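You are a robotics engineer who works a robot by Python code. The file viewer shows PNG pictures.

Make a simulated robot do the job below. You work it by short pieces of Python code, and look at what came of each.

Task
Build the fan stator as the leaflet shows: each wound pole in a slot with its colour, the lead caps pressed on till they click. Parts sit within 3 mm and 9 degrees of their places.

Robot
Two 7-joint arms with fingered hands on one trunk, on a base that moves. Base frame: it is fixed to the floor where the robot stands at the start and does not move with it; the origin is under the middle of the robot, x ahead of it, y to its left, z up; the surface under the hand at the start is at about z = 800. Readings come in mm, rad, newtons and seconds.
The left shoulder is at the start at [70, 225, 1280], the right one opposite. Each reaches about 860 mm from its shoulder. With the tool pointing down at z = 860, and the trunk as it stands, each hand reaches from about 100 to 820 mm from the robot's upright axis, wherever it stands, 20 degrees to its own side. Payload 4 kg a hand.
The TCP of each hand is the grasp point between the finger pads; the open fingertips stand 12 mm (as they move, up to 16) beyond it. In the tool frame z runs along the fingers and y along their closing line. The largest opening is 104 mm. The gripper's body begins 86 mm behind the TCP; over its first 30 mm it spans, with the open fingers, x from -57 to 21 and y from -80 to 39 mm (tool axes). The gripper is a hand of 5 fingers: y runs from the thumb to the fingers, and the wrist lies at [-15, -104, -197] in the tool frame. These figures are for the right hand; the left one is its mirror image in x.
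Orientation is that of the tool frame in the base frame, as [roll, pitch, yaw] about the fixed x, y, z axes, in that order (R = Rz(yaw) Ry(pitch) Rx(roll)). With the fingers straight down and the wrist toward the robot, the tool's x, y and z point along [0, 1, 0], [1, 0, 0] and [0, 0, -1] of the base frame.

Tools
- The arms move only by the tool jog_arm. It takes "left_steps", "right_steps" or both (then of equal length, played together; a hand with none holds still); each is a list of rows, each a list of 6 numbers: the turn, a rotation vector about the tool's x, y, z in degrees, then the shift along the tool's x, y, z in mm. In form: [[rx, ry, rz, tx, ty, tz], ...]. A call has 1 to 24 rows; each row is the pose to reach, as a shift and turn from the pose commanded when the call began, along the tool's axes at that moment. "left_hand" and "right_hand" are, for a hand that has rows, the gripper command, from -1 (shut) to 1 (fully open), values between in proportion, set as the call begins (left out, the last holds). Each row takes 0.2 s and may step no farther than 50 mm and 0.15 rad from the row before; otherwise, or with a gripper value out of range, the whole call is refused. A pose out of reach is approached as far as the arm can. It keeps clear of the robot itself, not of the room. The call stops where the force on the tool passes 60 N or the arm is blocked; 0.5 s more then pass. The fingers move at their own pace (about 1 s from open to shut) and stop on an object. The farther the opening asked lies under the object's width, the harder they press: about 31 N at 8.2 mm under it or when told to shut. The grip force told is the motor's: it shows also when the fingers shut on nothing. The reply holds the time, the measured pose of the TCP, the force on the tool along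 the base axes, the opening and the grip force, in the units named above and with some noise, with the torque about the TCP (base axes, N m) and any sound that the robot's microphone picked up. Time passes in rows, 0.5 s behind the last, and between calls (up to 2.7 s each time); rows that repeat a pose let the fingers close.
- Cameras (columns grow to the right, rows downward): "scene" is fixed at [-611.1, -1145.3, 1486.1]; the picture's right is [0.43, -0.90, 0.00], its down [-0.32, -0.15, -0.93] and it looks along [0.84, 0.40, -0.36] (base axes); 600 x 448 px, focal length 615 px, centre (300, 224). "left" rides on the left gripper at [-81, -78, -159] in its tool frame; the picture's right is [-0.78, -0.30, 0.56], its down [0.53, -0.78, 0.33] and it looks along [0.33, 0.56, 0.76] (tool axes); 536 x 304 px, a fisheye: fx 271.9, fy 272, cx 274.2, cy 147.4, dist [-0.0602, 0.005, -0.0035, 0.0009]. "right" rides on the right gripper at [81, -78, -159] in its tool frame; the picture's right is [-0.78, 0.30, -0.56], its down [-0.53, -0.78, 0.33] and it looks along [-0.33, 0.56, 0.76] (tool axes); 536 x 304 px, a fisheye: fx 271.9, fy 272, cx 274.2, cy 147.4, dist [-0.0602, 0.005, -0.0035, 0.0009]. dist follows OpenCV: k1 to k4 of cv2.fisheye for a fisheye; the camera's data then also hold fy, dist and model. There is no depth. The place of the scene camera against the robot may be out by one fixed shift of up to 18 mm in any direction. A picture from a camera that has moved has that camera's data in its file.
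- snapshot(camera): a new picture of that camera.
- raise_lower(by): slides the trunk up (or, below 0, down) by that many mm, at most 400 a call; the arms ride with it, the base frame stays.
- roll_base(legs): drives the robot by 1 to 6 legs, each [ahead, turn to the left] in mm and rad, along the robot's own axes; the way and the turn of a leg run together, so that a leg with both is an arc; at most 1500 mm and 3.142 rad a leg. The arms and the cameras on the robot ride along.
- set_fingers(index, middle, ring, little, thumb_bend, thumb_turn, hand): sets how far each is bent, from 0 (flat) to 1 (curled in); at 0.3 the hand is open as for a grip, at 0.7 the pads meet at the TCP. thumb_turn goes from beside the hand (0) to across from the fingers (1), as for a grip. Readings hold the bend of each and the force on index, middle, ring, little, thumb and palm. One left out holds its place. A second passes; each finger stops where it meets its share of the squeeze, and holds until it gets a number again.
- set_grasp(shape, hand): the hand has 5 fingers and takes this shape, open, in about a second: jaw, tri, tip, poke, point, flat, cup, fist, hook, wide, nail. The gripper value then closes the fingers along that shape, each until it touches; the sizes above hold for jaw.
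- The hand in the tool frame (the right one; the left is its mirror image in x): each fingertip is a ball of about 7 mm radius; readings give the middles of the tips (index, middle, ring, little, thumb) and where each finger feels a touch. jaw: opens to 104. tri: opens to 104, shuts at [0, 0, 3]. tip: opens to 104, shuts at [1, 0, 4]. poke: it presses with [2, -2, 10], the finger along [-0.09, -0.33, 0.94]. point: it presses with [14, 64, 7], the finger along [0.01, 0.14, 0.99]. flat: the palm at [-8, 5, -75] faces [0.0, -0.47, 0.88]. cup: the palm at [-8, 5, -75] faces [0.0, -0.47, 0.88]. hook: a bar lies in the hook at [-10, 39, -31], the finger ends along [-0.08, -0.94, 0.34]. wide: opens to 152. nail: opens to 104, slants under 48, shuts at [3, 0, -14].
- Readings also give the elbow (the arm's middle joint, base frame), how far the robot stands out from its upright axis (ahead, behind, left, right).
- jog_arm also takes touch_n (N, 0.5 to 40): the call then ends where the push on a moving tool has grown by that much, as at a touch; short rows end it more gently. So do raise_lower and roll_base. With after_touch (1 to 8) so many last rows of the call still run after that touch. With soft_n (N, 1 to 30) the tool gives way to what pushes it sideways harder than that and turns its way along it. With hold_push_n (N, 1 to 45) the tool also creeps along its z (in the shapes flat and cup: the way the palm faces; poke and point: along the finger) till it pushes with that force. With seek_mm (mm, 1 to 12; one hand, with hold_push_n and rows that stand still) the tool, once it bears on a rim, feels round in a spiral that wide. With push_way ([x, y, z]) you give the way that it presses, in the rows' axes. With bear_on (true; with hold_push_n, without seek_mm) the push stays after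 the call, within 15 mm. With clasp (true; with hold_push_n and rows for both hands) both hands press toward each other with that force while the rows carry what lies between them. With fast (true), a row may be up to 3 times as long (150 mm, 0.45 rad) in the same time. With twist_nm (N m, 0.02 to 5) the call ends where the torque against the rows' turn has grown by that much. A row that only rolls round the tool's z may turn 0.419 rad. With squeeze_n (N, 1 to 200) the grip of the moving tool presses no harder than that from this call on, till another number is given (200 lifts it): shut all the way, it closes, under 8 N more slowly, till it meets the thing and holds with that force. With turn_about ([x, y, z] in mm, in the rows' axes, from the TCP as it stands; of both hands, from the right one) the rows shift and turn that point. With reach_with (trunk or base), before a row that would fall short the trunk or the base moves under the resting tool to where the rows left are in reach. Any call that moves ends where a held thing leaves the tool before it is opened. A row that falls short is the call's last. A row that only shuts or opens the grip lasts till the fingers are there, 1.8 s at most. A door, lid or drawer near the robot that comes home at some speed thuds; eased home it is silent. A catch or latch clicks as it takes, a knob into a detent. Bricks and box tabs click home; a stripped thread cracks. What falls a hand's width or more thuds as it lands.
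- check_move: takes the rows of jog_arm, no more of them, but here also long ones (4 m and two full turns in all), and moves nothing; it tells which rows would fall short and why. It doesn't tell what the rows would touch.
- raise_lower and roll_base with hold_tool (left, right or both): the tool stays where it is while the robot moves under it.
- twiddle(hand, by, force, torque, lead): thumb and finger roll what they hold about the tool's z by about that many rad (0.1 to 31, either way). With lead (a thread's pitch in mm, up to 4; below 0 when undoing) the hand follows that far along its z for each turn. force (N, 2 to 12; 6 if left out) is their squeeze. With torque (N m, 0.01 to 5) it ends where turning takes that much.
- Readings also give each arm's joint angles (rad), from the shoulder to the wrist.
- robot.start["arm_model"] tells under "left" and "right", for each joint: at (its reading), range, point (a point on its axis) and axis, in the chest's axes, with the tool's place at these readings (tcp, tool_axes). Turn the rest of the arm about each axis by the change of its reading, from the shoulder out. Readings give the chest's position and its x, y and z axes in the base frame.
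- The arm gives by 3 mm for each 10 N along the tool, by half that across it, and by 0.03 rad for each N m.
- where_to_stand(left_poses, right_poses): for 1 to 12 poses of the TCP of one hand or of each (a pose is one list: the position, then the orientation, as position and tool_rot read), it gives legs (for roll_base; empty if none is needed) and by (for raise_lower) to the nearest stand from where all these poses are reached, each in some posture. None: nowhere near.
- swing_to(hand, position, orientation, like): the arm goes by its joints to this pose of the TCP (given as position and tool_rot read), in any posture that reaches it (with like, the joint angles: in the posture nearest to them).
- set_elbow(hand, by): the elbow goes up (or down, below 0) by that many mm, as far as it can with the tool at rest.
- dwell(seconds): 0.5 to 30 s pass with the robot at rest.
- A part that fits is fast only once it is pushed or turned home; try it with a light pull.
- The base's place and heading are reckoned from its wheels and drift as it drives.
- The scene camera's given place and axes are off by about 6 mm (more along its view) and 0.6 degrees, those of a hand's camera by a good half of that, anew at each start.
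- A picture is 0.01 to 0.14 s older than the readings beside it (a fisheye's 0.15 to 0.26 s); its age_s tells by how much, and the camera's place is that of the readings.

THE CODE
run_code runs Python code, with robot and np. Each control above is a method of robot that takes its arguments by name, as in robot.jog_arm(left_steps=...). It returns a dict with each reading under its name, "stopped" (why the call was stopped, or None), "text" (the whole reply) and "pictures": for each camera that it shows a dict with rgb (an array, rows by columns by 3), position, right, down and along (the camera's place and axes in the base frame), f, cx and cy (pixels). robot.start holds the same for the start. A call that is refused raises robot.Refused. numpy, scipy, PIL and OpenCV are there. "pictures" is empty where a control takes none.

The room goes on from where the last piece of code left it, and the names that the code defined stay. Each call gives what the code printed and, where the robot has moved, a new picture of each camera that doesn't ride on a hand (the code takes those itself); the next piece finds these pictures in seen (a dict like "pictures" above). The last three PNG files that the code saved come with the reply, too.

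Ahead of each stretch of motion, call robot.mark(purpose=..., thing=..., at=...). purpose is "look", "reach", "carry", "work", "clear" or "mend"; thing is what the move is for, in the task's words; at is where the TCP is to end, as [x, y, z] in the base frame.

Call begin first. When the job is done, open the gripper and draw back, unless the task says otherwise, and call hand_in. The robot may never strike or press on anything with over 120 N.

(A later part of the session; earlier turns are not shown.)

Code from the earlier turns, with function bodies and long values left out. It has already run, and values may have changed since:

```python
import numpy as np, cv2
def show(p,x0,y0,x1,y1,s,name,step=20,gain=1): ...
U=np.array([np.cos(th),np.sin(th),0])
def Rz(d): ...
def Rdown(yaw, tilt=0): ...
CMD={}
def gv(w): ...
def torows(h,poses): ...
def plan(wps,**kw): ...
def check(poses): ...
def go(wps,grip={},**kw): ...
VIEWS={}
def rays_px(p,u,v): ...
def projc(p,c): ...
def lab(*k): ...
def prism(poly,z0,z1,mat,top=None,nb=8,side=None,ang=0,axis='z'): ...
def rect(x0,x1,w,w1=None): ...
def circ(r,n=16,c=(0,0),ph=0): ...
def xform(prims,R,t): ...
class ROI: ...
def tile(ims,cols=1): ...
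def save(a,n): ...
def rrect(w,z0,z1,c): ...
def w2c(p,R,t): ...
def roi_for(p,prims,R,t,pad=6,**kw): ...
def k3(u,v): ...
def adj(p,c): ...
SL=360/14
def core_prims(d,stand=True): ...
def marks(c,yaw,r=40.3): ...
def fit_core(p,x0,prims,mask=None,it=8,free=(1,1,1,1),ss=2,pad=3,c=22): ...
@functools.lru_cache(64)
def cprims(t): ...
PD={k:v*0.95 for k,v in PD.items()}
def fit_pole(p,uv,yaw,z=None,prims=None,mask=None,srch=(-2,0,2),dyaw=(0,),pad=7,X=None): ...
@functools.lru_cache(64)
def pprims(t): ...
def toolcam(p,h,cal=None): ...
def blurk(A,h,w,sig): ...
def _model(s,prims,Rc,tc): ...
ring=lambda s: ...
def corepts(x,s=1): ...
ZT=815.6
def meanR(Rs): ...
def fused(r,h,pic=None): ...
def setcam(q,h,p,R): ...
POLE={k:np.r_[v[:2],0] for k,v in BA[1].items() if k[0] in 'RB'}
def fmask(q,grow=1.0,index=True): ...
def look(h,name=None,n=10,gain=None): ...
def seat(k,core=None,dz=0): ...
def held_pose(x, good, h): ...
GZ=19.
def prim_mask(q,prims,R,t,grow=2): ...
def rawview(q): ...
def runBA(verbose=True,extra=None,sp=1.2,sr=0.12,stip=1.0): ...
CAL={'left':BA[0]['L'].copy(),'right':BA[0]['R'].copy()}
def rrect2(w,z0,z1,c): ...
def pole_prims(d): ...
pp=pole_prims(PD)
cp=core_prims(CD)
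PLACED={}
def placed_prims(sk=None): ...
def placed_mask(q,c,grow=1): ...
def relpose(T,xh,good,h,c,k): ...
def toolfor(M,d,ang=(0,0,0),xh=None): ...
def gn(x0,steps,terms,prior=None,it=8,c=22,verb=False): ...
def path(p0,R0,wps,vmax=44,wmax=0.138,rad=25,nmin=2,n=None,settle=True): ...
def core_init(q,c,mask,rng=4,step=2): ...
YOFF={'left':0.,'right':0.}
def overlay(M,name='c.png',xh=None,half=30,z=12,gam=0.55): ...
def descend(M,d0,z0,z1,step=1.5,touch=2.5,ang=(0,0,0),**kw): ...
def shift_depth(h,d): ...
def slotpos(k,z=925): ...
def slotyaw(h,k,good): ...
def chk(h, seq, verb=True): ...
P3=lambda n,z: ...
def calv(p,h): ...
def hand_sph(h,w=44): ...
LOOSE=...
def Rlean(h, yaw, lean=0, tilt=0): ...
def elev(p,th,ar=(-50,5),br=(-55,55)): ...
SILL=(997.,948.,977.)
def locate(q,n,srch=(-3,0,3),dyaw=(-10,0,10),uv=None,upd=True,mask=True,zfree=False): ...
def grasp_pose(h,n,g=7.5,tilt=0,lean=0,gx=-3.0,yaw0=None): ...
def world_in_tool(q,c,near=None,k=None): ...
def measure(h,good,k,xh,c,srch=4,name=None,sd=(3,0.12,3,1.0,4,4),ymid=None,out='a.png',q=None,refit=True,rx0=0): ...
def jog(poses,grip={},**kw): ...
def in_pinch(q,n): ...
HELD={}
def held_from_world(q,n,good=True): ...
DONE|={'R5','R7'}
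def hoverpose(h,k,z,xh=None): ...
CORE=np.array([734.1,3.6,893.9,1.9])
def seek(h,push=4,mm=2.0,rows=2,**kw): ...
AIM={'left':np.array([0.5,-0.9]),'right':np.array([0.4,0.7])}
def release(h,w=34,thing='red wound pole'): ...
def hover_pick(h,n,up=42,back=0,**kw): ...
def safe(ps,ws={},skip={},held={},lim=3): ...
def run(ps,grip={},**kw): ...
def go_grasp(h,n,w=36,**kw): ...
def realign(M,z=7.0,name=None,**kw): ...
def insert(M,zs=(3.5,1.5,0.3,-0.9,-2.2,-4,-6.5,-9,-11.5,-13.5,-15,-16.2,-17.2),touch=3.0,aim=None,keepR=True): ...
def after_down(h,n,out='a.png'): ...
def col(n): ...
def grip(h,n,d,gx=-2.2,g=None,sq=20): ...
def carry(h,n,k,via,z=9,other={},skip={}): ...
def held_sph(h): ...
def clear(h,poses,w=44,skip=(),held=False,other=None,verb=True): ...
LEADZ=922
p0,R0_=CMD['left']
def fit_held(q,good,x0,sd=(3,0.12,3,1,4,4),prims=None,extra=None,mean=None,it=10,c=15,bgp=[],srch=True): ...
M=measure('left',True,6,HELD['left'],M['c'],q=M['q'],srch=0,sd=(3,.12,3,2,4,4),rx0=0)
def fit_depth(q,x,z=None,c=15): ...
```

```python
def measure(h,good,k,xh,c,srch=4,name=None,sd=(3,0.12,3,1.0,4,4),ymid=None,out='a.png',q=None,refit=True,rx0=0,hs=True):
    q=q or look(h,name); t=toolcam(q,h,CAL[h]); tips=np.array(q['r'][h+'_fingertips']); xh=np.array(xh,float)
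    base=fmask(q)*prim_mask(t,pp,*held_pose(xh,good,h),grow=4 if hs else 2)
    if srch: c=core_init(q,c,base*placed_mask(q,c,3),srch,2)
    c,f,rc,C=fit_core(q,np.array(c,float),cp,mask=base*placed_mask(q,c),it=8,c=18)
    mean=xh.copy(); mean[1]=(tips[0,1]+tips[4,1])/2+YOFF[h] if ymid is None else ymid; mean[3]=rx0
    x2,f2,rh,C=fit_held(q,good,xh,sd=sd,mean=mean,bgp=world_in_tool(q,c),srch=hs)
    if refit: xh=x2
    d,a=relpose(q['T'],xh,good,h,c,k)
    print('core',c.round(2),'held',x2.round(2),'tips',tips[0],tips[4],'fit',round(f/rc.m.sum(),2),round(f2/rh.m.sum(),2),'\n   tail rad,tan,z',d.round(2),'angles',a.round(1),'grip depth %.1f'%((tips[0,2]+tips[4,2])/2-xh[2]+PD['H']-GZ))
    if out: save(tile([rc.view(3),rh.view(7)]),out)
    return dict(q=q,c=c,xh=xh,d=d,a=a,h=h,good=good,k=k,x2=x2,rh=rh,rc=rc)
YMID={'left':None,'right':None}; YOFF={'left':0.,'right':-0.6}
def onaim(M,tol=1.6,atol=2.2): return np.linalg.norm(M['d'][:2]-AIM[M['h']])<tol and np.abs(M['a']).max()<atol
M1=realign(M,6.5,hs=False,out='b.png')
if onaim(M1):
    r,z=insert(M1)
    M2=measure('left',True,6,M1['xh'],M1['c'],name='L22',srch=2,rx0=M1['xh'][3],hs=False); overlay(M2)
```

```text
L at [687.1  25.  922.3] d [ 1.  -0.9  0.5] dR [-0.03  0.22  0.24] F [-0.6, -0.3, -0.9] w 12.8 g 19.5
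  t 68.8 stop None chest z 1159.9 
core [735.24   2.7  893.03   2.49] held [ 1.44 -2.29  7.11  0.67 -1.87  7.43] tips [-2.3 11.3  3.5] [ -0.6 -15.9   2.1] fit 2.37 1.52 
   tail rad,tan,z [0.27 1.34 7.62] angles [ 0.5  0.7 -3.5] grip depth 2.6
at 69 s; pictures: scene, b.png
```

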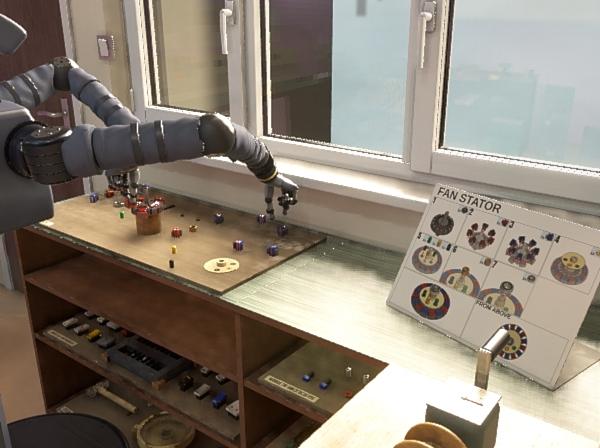

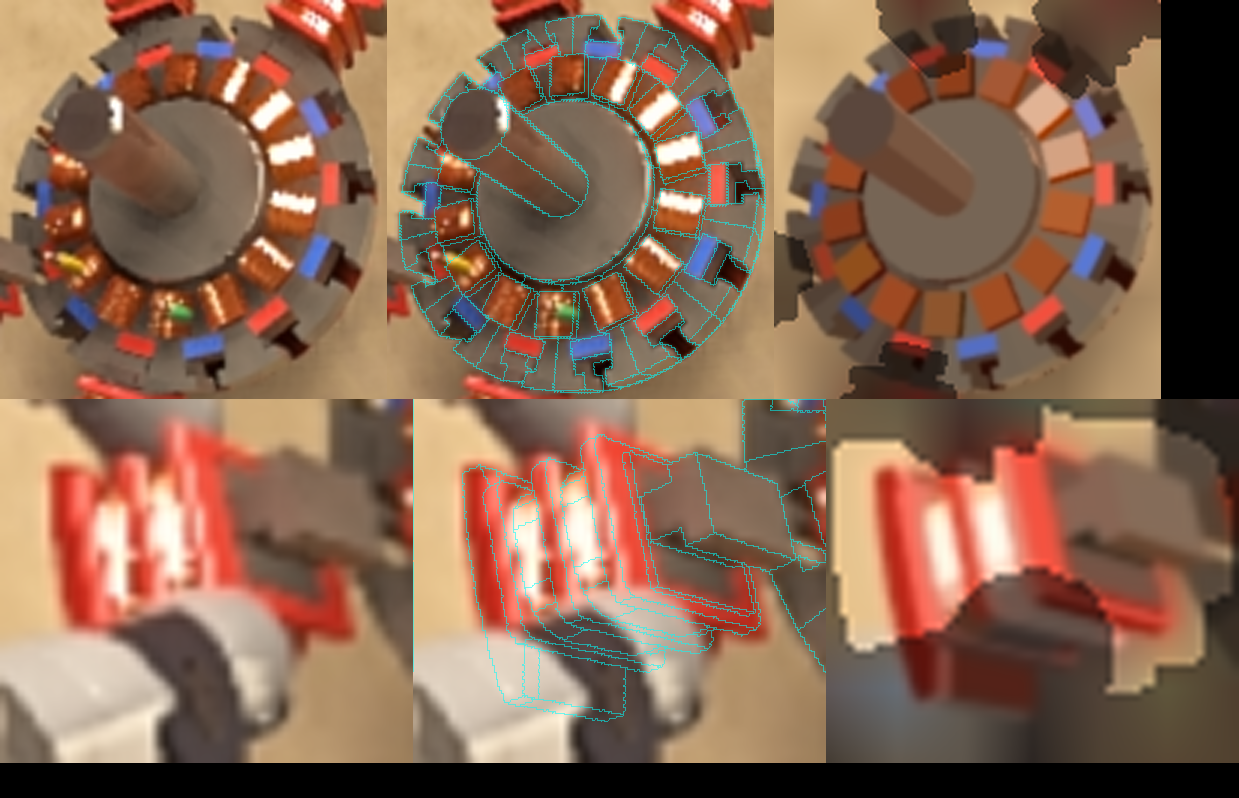

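```python
M1=realign(M1,6.0,hs=False,out='b.png')
if onaim(M1):
    r,z=insert(M1)
    M2=measure('left',True,6,M1['xh'],M1['c'],name='L22',srch=2,rx0=M1['xh'][3],hs=False); overlay(M2)
```

```text
L at [686.1  26.3 921.3] d [-0.7 -0.8  0.8] dR [-0.17  0.06 -0.14] F [-0.2, 0.4, -0.1] w 12.6 g 20.2
  t 69.6 stop None chest z 1161.5 
core [736.05   3.05 893.02   2.59] held [ 1.12 -2.58  7.34  0.69 -3.2  -1.04] tips [-1.  11.   3.8] [ -2.2 -16.1   2. ] fit 2.46 1.48 
   tail rad,tan,z [ 0.75 -1.91  6.24] angles [-0.1  1.4  8.3] grip depth 2.5
at 70 s; pictures: scene, b.png
```

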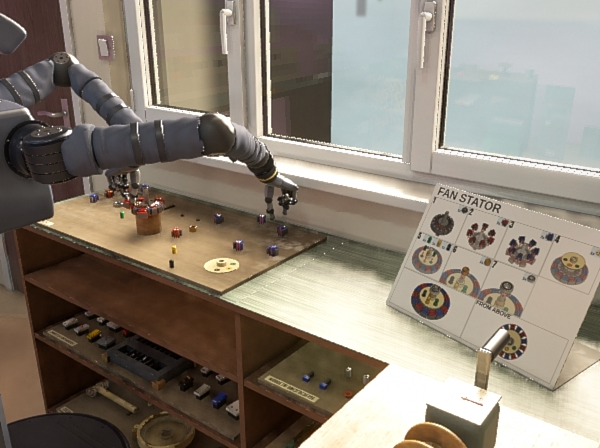

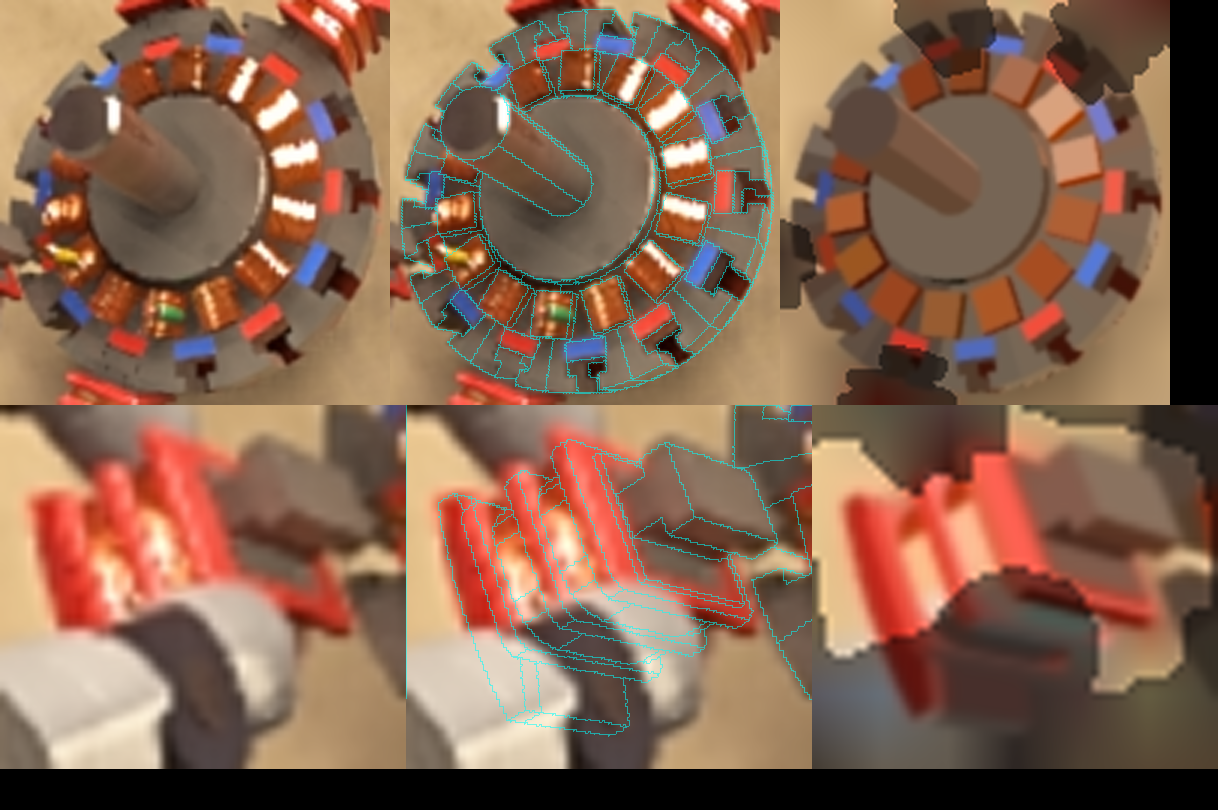

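```python
M1=realign(M1,6.0,hs=False,out='b.png')
if onaim(M1):
    r,z=insert(M1)
    M2=measure('left',True,6,M1['xh'],M1['c'],name='L22',srch=2,rx0=M1['xh'][3],hs=False); overlay(M2)
```

```text
L at [687.9  26.  921.2] d [ 0.1 -1.4  0.6] dR [ 0.06 -0.15  0.26] F [-1.1, -0.4, -1.0] w 12.7 g 20.2
  t 70.9 stop None chest z 1161.4 
core [736.08   2.71 893.46   2.13] held [ 1.06 -2.59  7.23  0.73 -3.07 -0.92] tips [-1.  11.   3.8] [ -2.2 -16.1   2. ] fit 2.51 1.52 
   tail rad,tan,z [ 0.41 -0.54  5.67] angles [-0.1 -0.1  0.5] grip depth 2.6
L at [687.6  27.  912.8] d [-0.2 -0.3 15.1] dR [ 0.05 -0.1   0.17] F [0.1, 1.3, -0.7] w 12.7 g 19.5
  t 72.7 stop stopped in row 7 (left hand): the force on the tool changed by as much as was asked; the commanded pose now li chest z 1162.0 
  tail z about -2.1 torque [0.05, 0.03, 0.01] tips [-1.0, 11.0, 3.8] [-0.7, -15.9, 2.4]
core [735.13   1.86 893.46   2.1 ] held [ 1.6  -2.49  6.86  0.58 -1.99  0.77] tips [-1.  11.   3.8] [ -0.7 -15.9   2.4] fit 2.52 1.99 
   tail rad,tan,z [ 0.86 -1.57 -2.03] angles [-0.3 -1.1 -1. ] grip depth 3.2
at 73 s; pictures: scene, b.png, a.png, c.png
```

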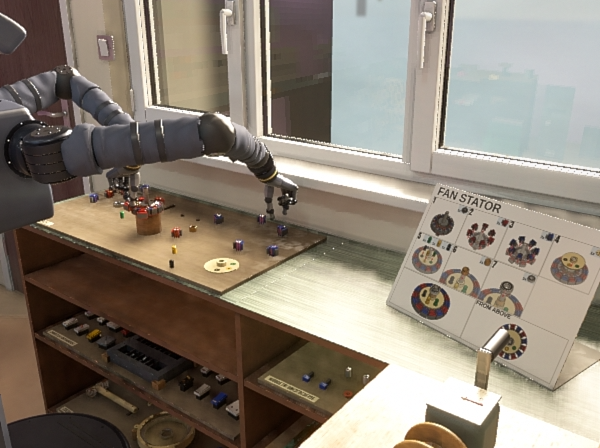

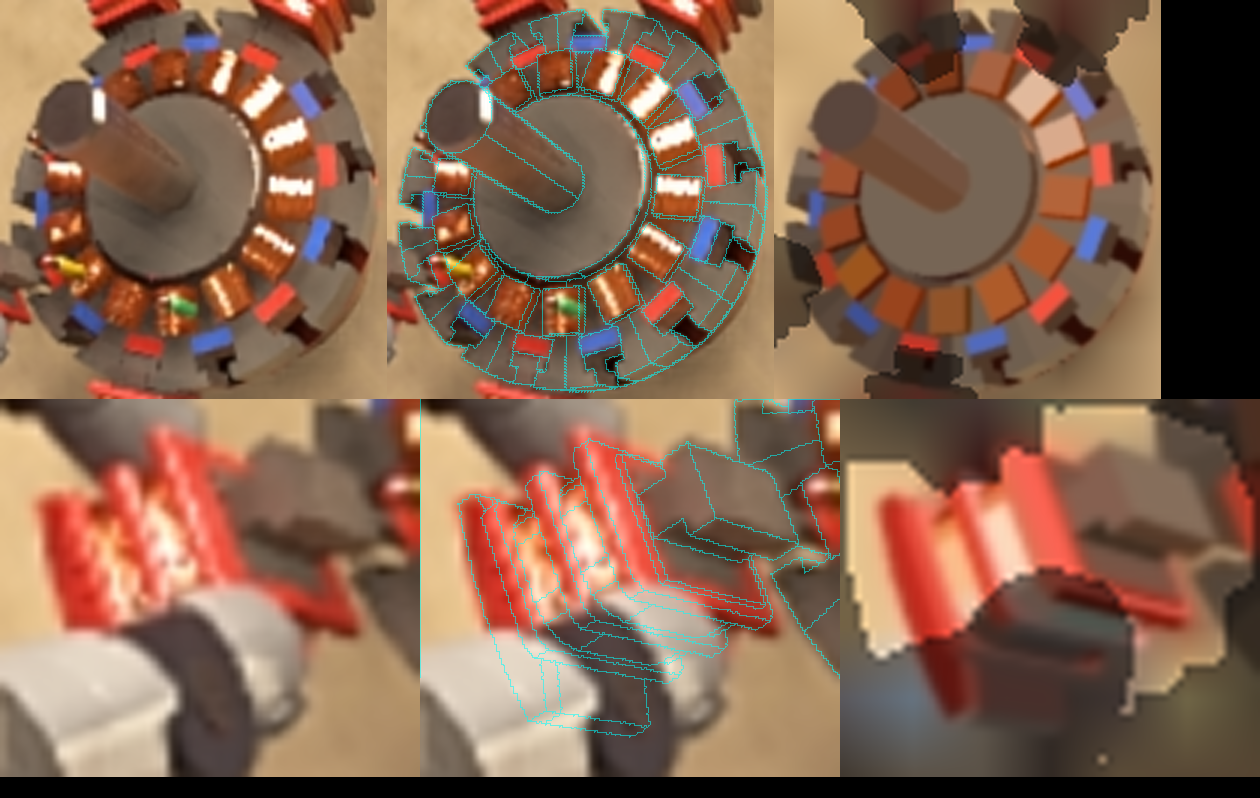

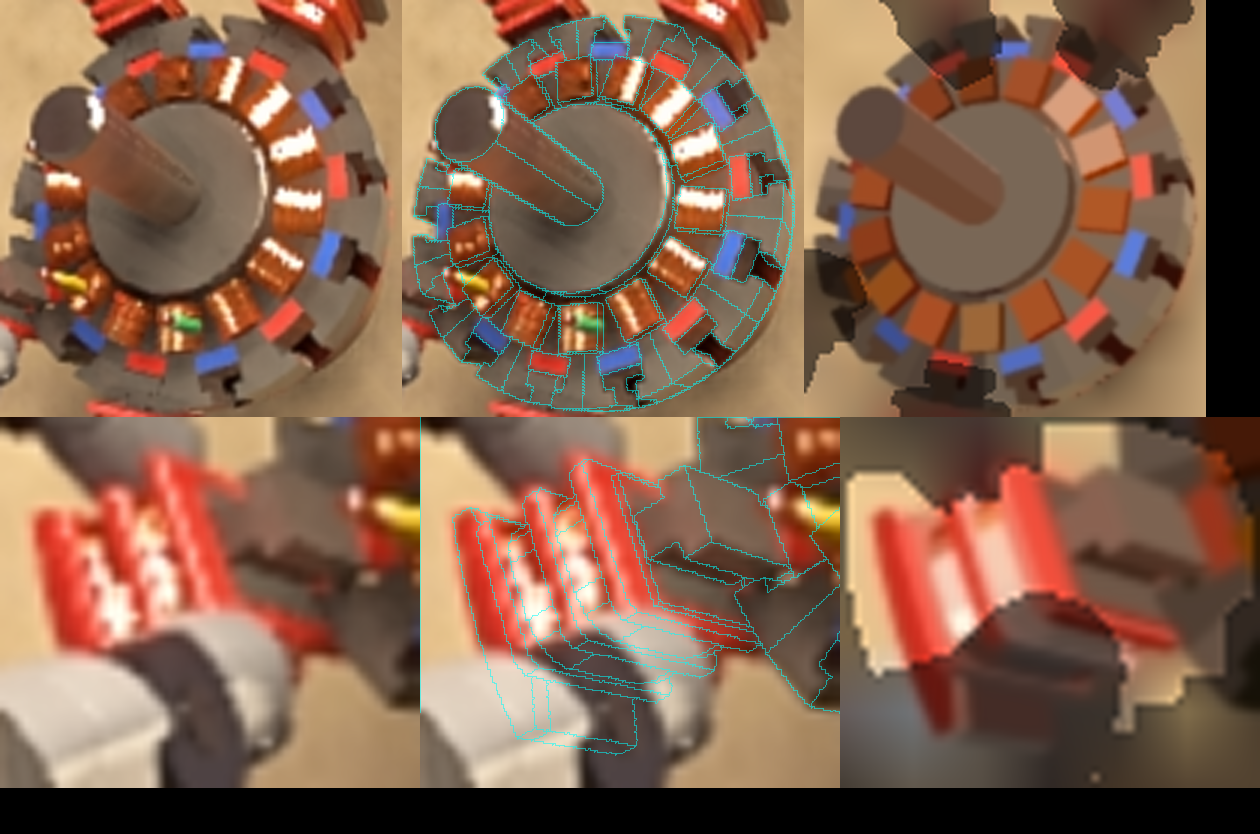

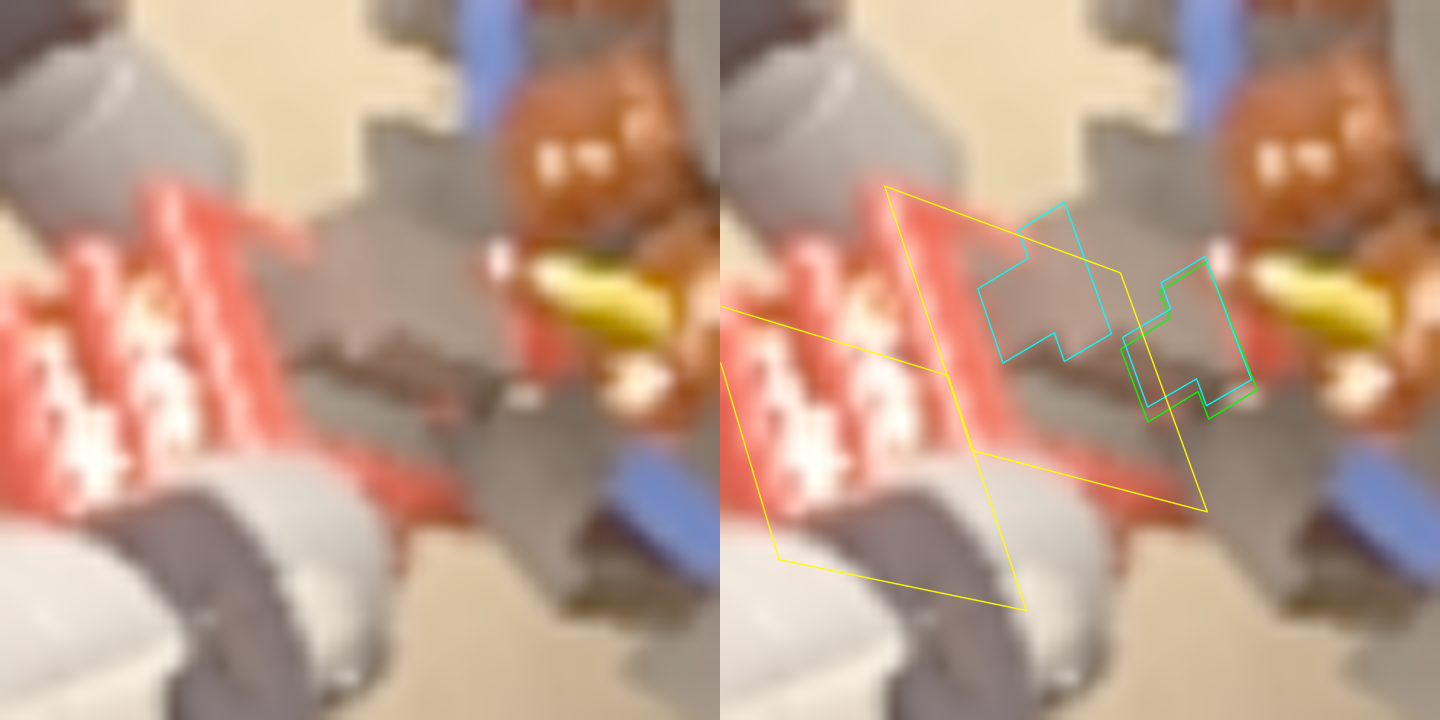

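```python
robot.mark(purpose='work',thing='red wound pole',at=(CMD['left'][0]-[0,0,15]).round(1).tolist())
r=seek('left',4,1.5)
M3=measure('left',True,6,M2['xh'],M2['c'],name='L23',srch=2,rx0=M2['xh'][3],hs=False); overlay(M3)
```

```text
L at [687.4  26.6 897.8] d [ -0.3  -0.5 -15. ] dR [ 0.02 -0.03  0.09] F [-0.67, 0.81, 0.82] w 12.7 g 20.2
  t 77.5 stop stopped in row 2 (left hand): it sank and bears again, or is held from two sides; the commanded pose is now th chest z 1162.0 {'the left tool went since the first touch': [-0.1, -0.1, -15.4]}
  went [ -0.3  -0.5 -15. ] torque [0.0, 0.01, 0.02] tips [-1.0, 11.0, 3.8] [-0.3, -16.3, 2.3]
core [735.38   1.64 894.18   2.21] held [ 1.21 -2.65  5.72  0.73 -3.26  2.12] tips [-1.  11.   3.8] [ -0.3 -16.3   2.3] fit 2.52 2.21 
   tail rad,tan,z [  0.54  -0.81 -16.51] angles [-0.1  0.2 -2.4] grip depth 4.3
at 78 s; pictures: scene, a.png, c.png
```

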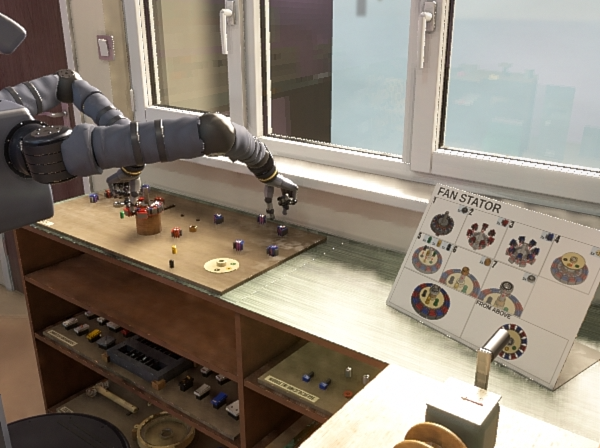

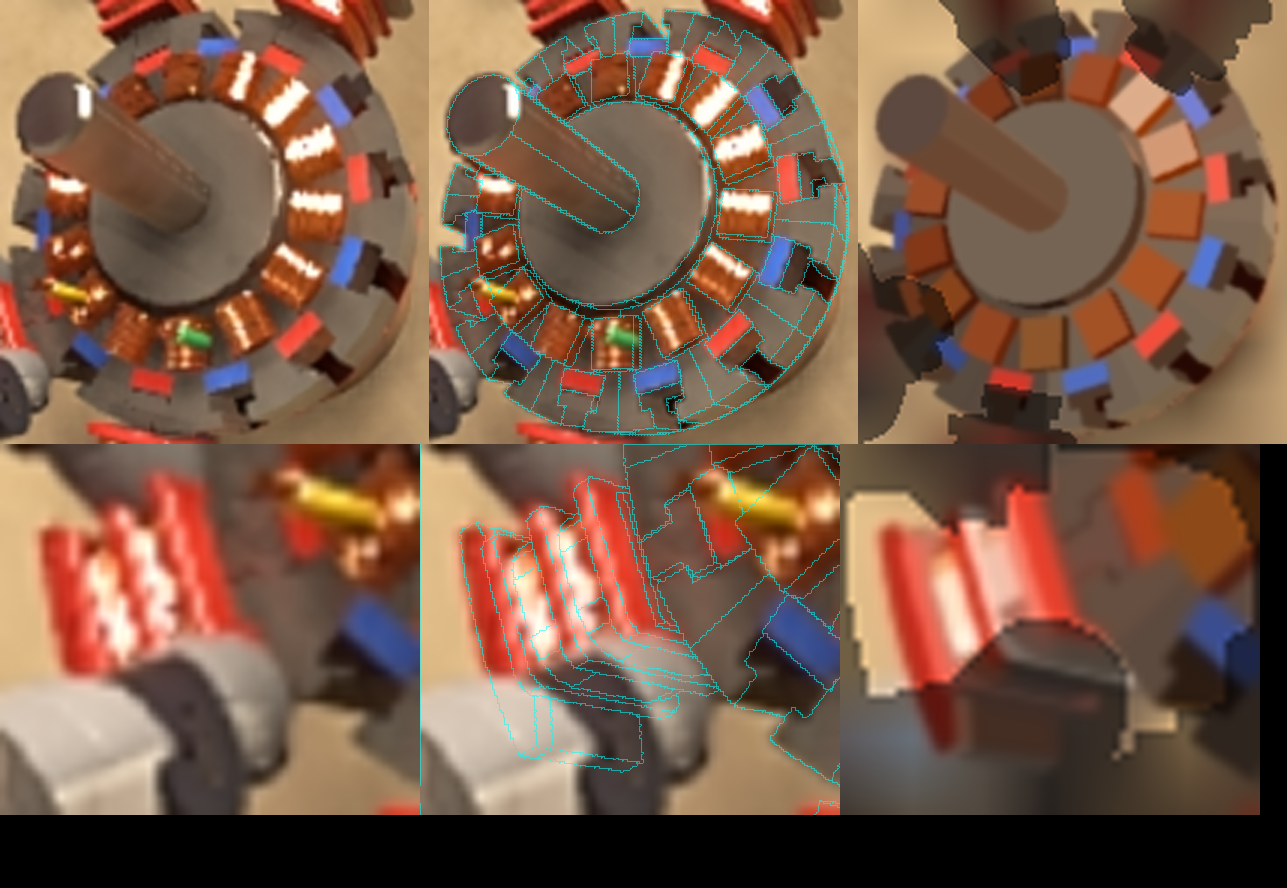

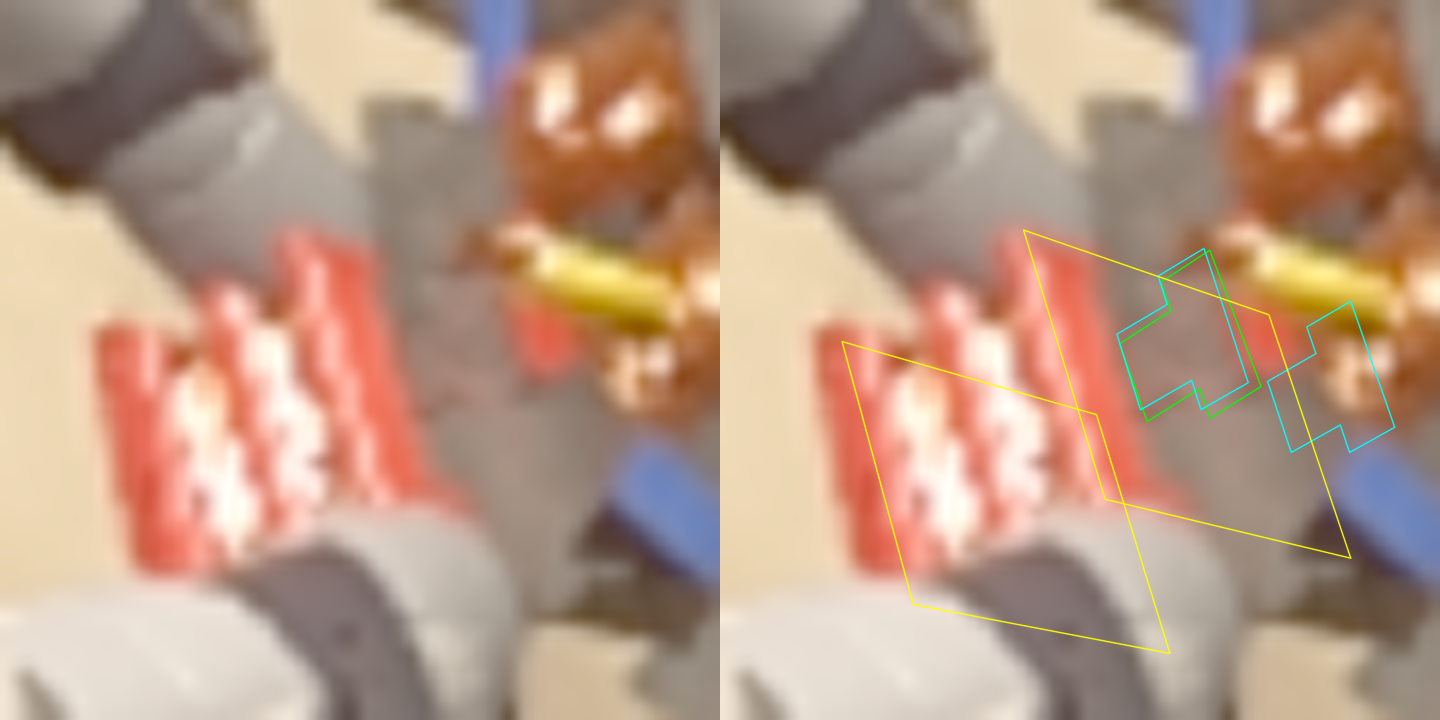

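```python
PLACED[6]=0.; CORE=np.array([734.4,3.2,894.0,1.95]); POLE['R6']=np.array([731.,-100.6,112.3])
p0,R0_=CMD['left']; hl=hover_pick('left','R6',lean=14,up=36)
w={'left':[(p0+[-3,1,40],R0_),(np.array([670,-45,938.]),Rlean('left',42,6)),(hl[0]+[-4,-6,22],hl[1]),hl]}
ps=plan(w,rad=14)
_c=CMD['left']; CMD['left']=hl; g=grasp_pose('left','R6',lean=14); clear('left',path(*hl,[g],vmax=10),36,skip=('R6',)); CMD['left']=_c
if safe(ps,skip={'left':(6,)}):
    release('left',38)
    robot.mark(purpose='reach',thing='red wound pole',at=hl[0].round(1).tolist())
    r=run(ps); q=look('left','L24'); roi=locate(q,'R6'); save(roi.view(6),'a.png'); show(q,0,0,536,304,3,'b.png')
```

```text
left clearance {'table': (12.0, 5, 0)}
10 rows; every row is in reach
left clearance {'core': (7.0, 0, 15), 'lead': (10.2, 3, 0), 'k8': (11.0, 0, 16)}
L at [687.7  25.6 897.1] d [ 0.4 -1.2 -0.5] dR [-0.07  0.02 -0.06] F [0.06, 0.28, 0.61] w 39.4 g 0.0
  t 79.0 stop None chest z 1162.1 
L at [ 734.2 -103.6  873.8] d [ 0.6 -0.8 -0.1] dR [-0.07 -0.1   0.06] F [0.4, -0.7, -0.2] w 39.4 g 0.0
  t 81.5 stop None chest z 1162.8 
R6 [ 729.2 -103.2  112.4] moved [-1.8 -2.6  0.1] fit 0.7
at 82 s; pictures: scene, a.png, b.png
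```

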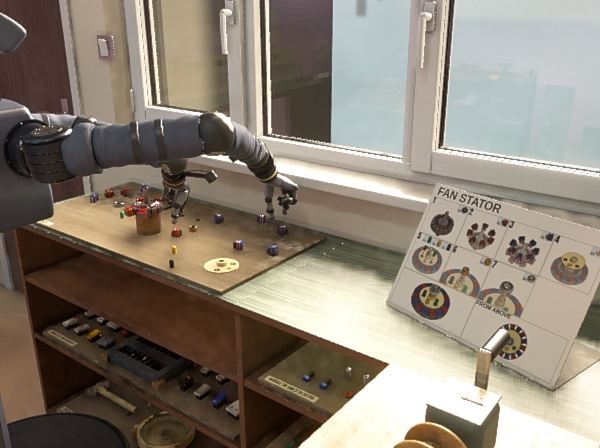

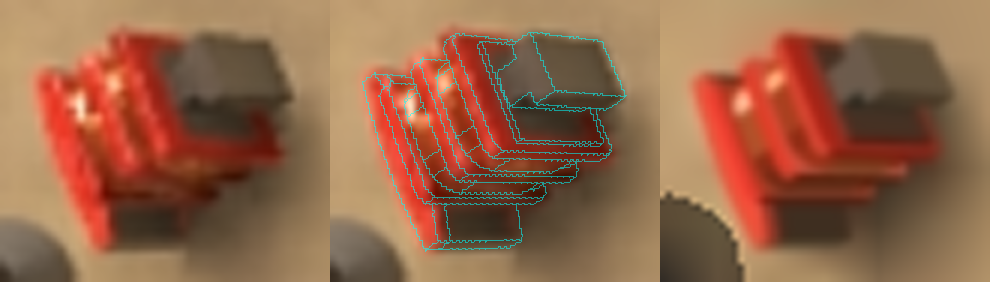

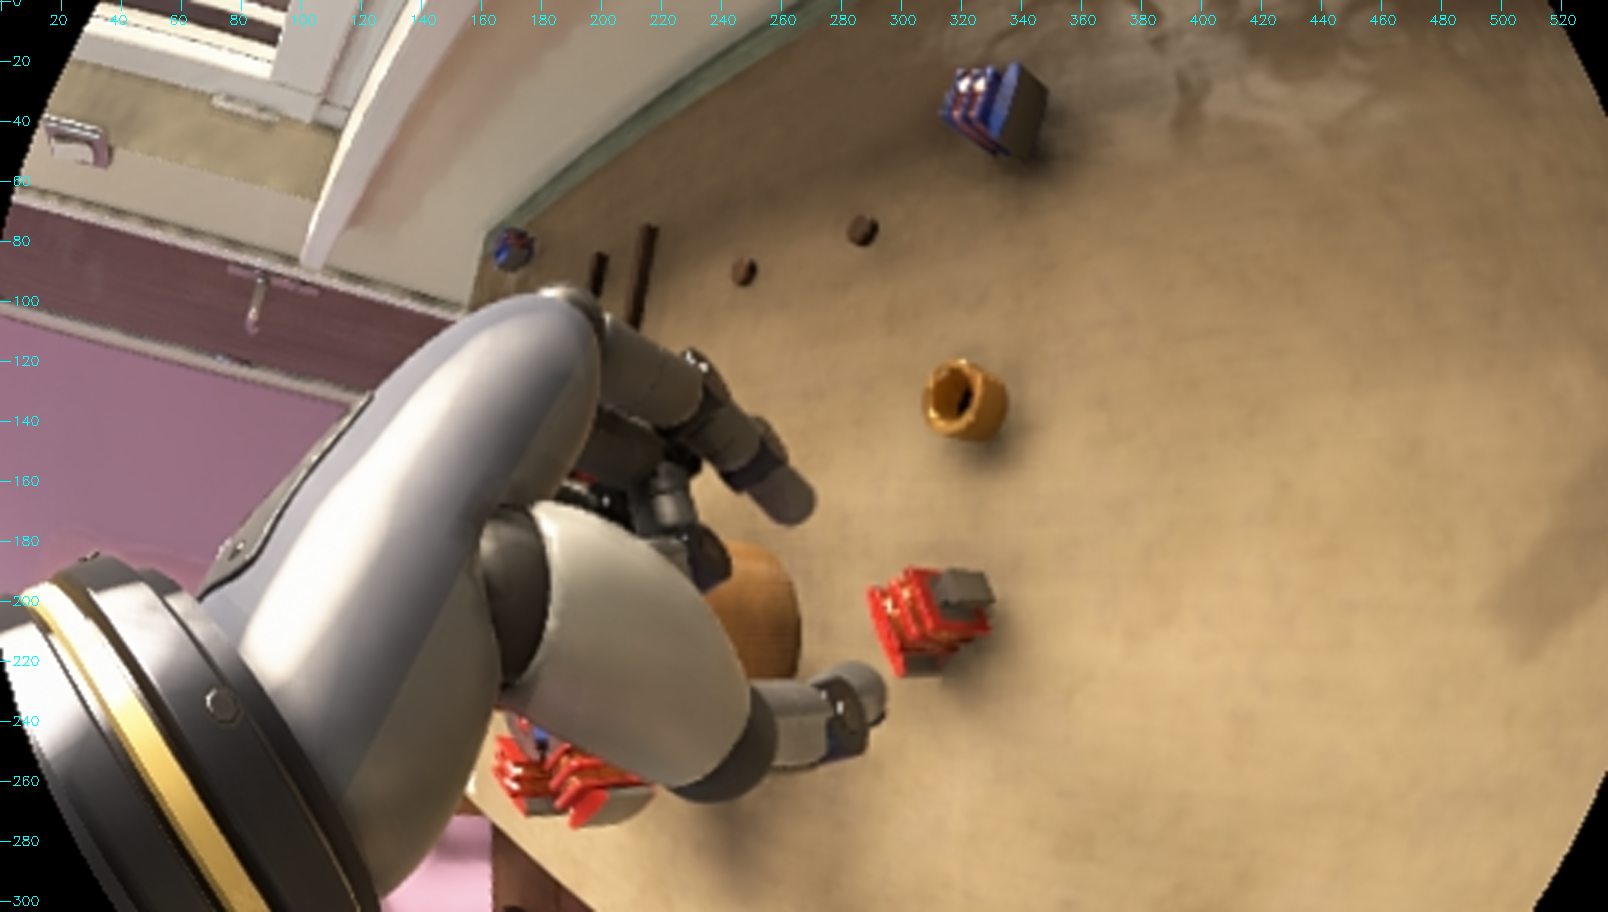

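```python
ZT=813.9
roi=locate(q,'R6')
def down(h,n,other={},skip={},up=18,**kw):
    g=grasp_pose(h,n,gx=-2.2,**kw); ps=plan({h:[(g[0]+[0,0,up],g[1]),g],**other},vmax=16 if not other else 44,rad=6)
    if not safe(ps,skip={h:(n,),**skip}): return None
    robot.mark(purpose='reach',thing=col(n),at=g[0].round(1).tolist()); r=run(ps); d,roi=after_down(h,n,'b.png')
    return d if (abs(d[0]+2.2)<3 and abs(d[1])<3.5) else None
def grip(h,n,d,gx=-2.2,sq=12):
    p,R=CMD[h]; sh=Rz(POLE[n][2])@np.array([gx-d[0],-d[1] if abs(d[1])>2 else 0,0])
    if np.linalg.norm(sh)<1.6: sh*=0
    robot.mark(purpose='reach',thing=col(n),at=(p+sh).round(1).tolist())
    r=jog({h:[(p+sh,R)]*(2 if sh.any() else 1)},grip={h:-1},squeeze_n=sq); HELD[h]=HELD[h].copy(); HELD[h][:3]-=R.T@sh
    if r[h+'_grip_force']<0.6*sq: r=jog({h:[CMD[h]]},grip={h:-1})
    print('  tips',r[h+'_fingertips'][0],r[h+'_fingertips'][4],'held',HELD[h].round(1)); DONE.add(n); return 10<r[h+'_width']<19
d=down('left','R6',lean=14,g=7)
if d is not None and grip('left','R6',d):
    p0,R0_=CMD['left']
    M=carry('left','R6',4,[(p0+[-4,-4,50],R0_),(np.array([660,-70,945.]),R0_),(np.array([650,20,952.]),Rlean('left',18,14))],z=10)
```

```text
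R6 [ 729.6 -102.   112.5] moved [0.4 1.3 0.1] fit 0.69 
5 rows; every row is in reach
left clearance {'table': (12.5, 4, 0)}
L at [ 733.  -104.4  837.1] d [ 1.1 -0.9  0.3] dR [-0.11 -0.2  -0.09] F [-0.7, 0.3, -0.2] w 39.4 g 0.1
  t 82.8 stop None chest z 1162.3 
R6 [ 730.7 -103.   112. ] moved [ 1.1 -1.  -0.5] fit 0.92 
  pinch at pole x -1.1 y 0.4, 6.9 under its top; yaw off 0.4
L at [ 732.3 -104.4  836.5] d [ 0.1 -0.8 -0.3] dR [-0.07  0.03 -0.03] F [-0.23, 0.04, 0.17] w 12.8 g 11.7
  t 84.5 stop None chest z 1162.4 
  tips [-0.3, 13.2, 4.6] [-0.1, -15.9, 2.7] held [  0.2  -1.2   4.1   0.1 -13.9   0.4]
10 rows; every row is in reach
left clearance {'core': (4.4, 9, 27), 'lead': (5.8, 9, 26)}
L at [721.1  55.3 922.8] d [-0.7 -0.3  0.5] dR [0.03 0.28 0.07] F [0.4, -0.7, -0.9] w 12.7 g 12.0
  t 87.1 stop None chest z 1163.9 
core [734.6    1.64 894.03   2.12] held [  1.03  -1.44   6.22   1.17 -15.02   0.15] tips [-0.3 13.2  4.6] [ -0.1 -15.9   2.7] fit 2.29 1.84 
   tail rad,tan,z [2.75 0.2  8.33] angles [1.2 1.1 0.2] grip depth 4.4
at 87 s; pictures: scene, b.png, a.png
```

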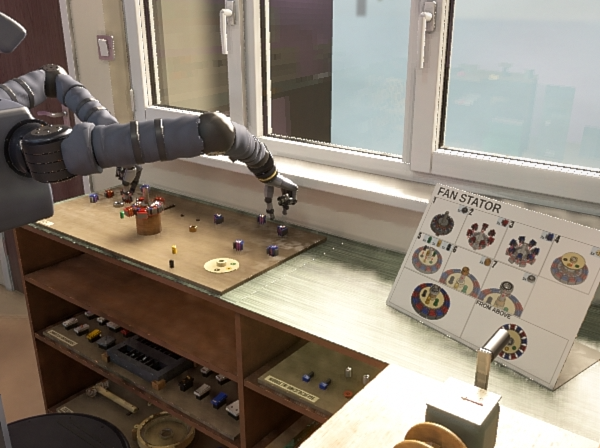

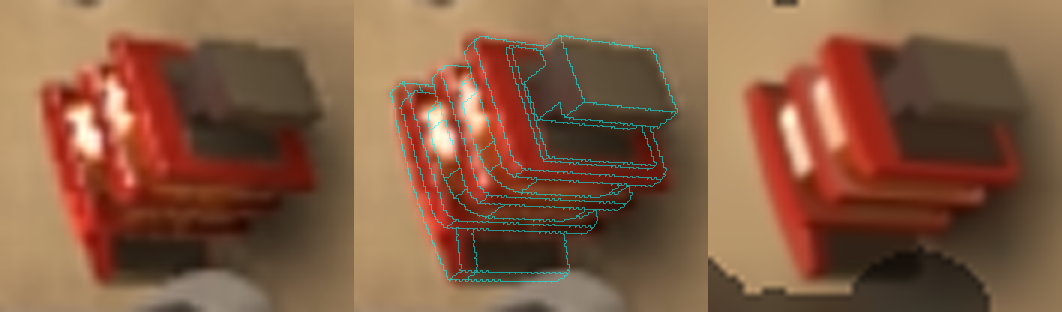

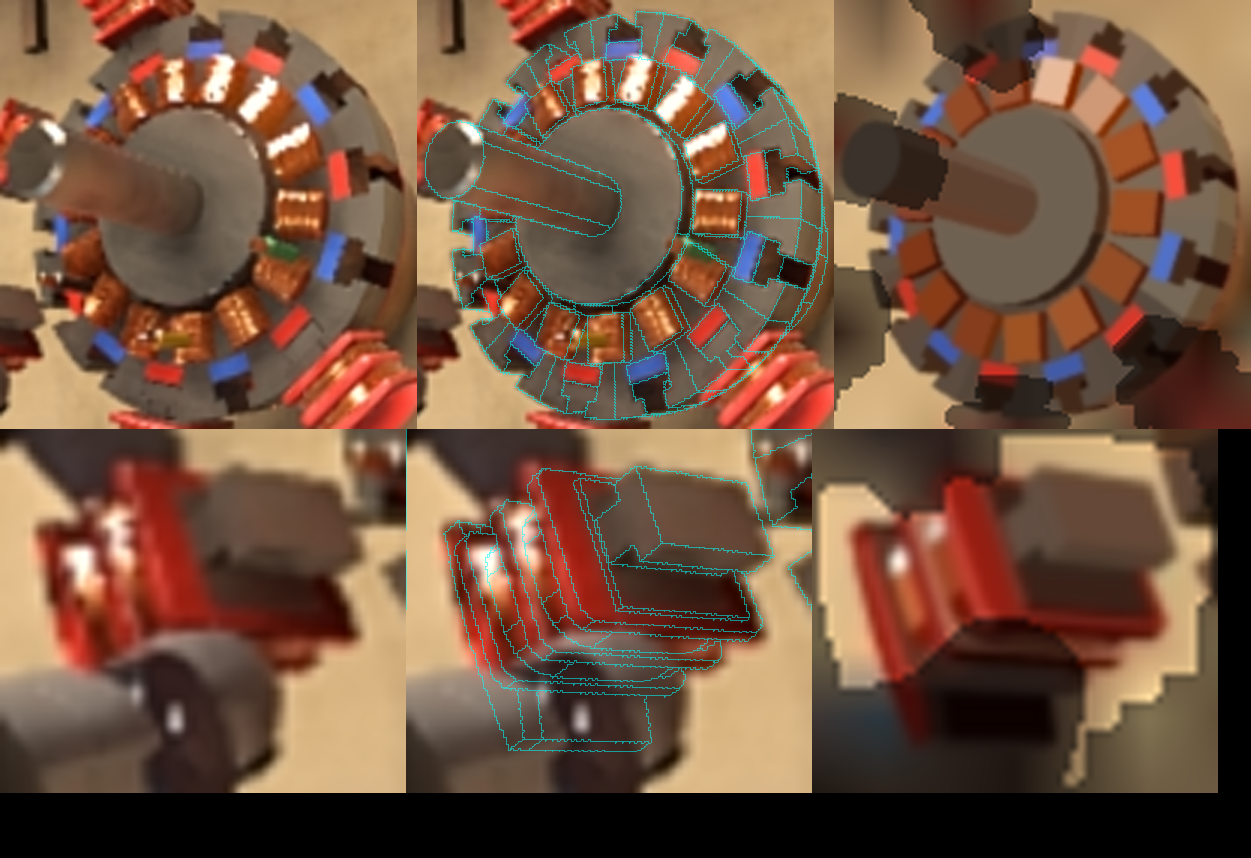

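```python
AIM['left']=np.array([0.5,-0.8])
def seat_red(M):
    h=M['h']; k=M['k']
    for i in range(2):
        if onaim(M,1.3) and M['d'][2]<10: break
        M=realign(M,6.0,hs=False,out='b.png')
    if not onaim(M): return M,False
    r,z=insert(M,touch=4.0)
    M=measure(h,True,k,M['xh'],M['c'],srch=2,rx0=M['xh'][3],hs=False)
    if M['d'][2]>-14.5:
        if not (M['d'][2]<1.8 and np.linalg.norm(M['d'][:2]-AIM[h])<2): overlay(M); return M,False
        robot.mark(purpose='work',thing='red wound pole',at=(CMD[h][0]-[0,0,16+M['d'][2]]).round(1).tolist())
        r=seek(h,4,1.5); M=measure(h,True,k,M['xh'],M['c'],srch=2,rx0=M['xh'][3],hs=False)
    overlay(M); return M,M['d'][2]<-14.5
M,ok=seat_red(M); print(ok)
```

```text
L at [722.1  52.7 920.9] d [-0.9 -0.6  0.8] dR [0.04 0.04 0.24] F [0.3, 0.2, -0.2] w 12.7 g 11.8
  t 88.0 stop None chest z 1163.9 
core [734.63   2.52 893.45   2.1 ] held [  1.07  -1.36   6.07   1.29 -15.42   0.11] tips [-0.3 13.2  4.6] [ -0.1 -15.9   2.7] fit 2.29 1.91 
   tail rad,tan,z [-0.44 -0.4   6.85] angles [0.1 0.4 0.2] grip depth 4.5
L at [722.4  53.3 910.8] d [-0.5 -1.  14.7] dR [-0.03  0.04  0.09] F [0.5, 0.3, -1.2] w 12.6 g 11.6
  t 89.9 stop stopped in row 7 (left hand): the force on the tool changed by as much as was asked; the commanded pose now li chest z 1163.9 
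  tail z about -2.5 torque [-0.01, 0.03, -0.01] tips [-0.3, 13.2, 4.6] [-0.1, -15.9, 2.7]
core [733.83   1.82 894.47   2.15] held [  1.09  -1.39   5.71   1.43 -14.02  -0.39] tips [-0.3 13.2  4.6] [ -0.1 -15.9   2.7] fit 2.43 2.1 
   tail rad,tan,z [ 0.52 -1.17 -3.6 ] angles [ 0.3 -1.   0.8] grip depth 4.9
L at [723.3  54.  896.6] d [  0.9   0.6 -14.1] dR [ 0.1  -0.    0.03] F [-0.14, 0.58, 1.81] w 12.9 g 12.2
  t 108.7 stop None chest z 1163.9 {'the left tool went since the first touch': [0.1, 0.3, -0.5]}
  went [  0.9   0.6 -14.1] torque [-0.01, 0.01, -0.01] tips [-0.3, 13.2, 4.6] [-0.1, -15.9, 2.7]
core [734.88   1.64 894.54   1.89] held [  1.6   -1.33   4.61   1.78 -16.62   0.78] tips [-0.3 13.2  4.6] [ -0.1 -15.9   2.7] fit 2.52 2.73 
   tail rad,tan,z [  0.98  -0.74 -16.05] angles [ 0.7  1.5 -0.1] grip depth 6.0
True
at 109 s; pictures: scene, b.png, a.png, c.png
```

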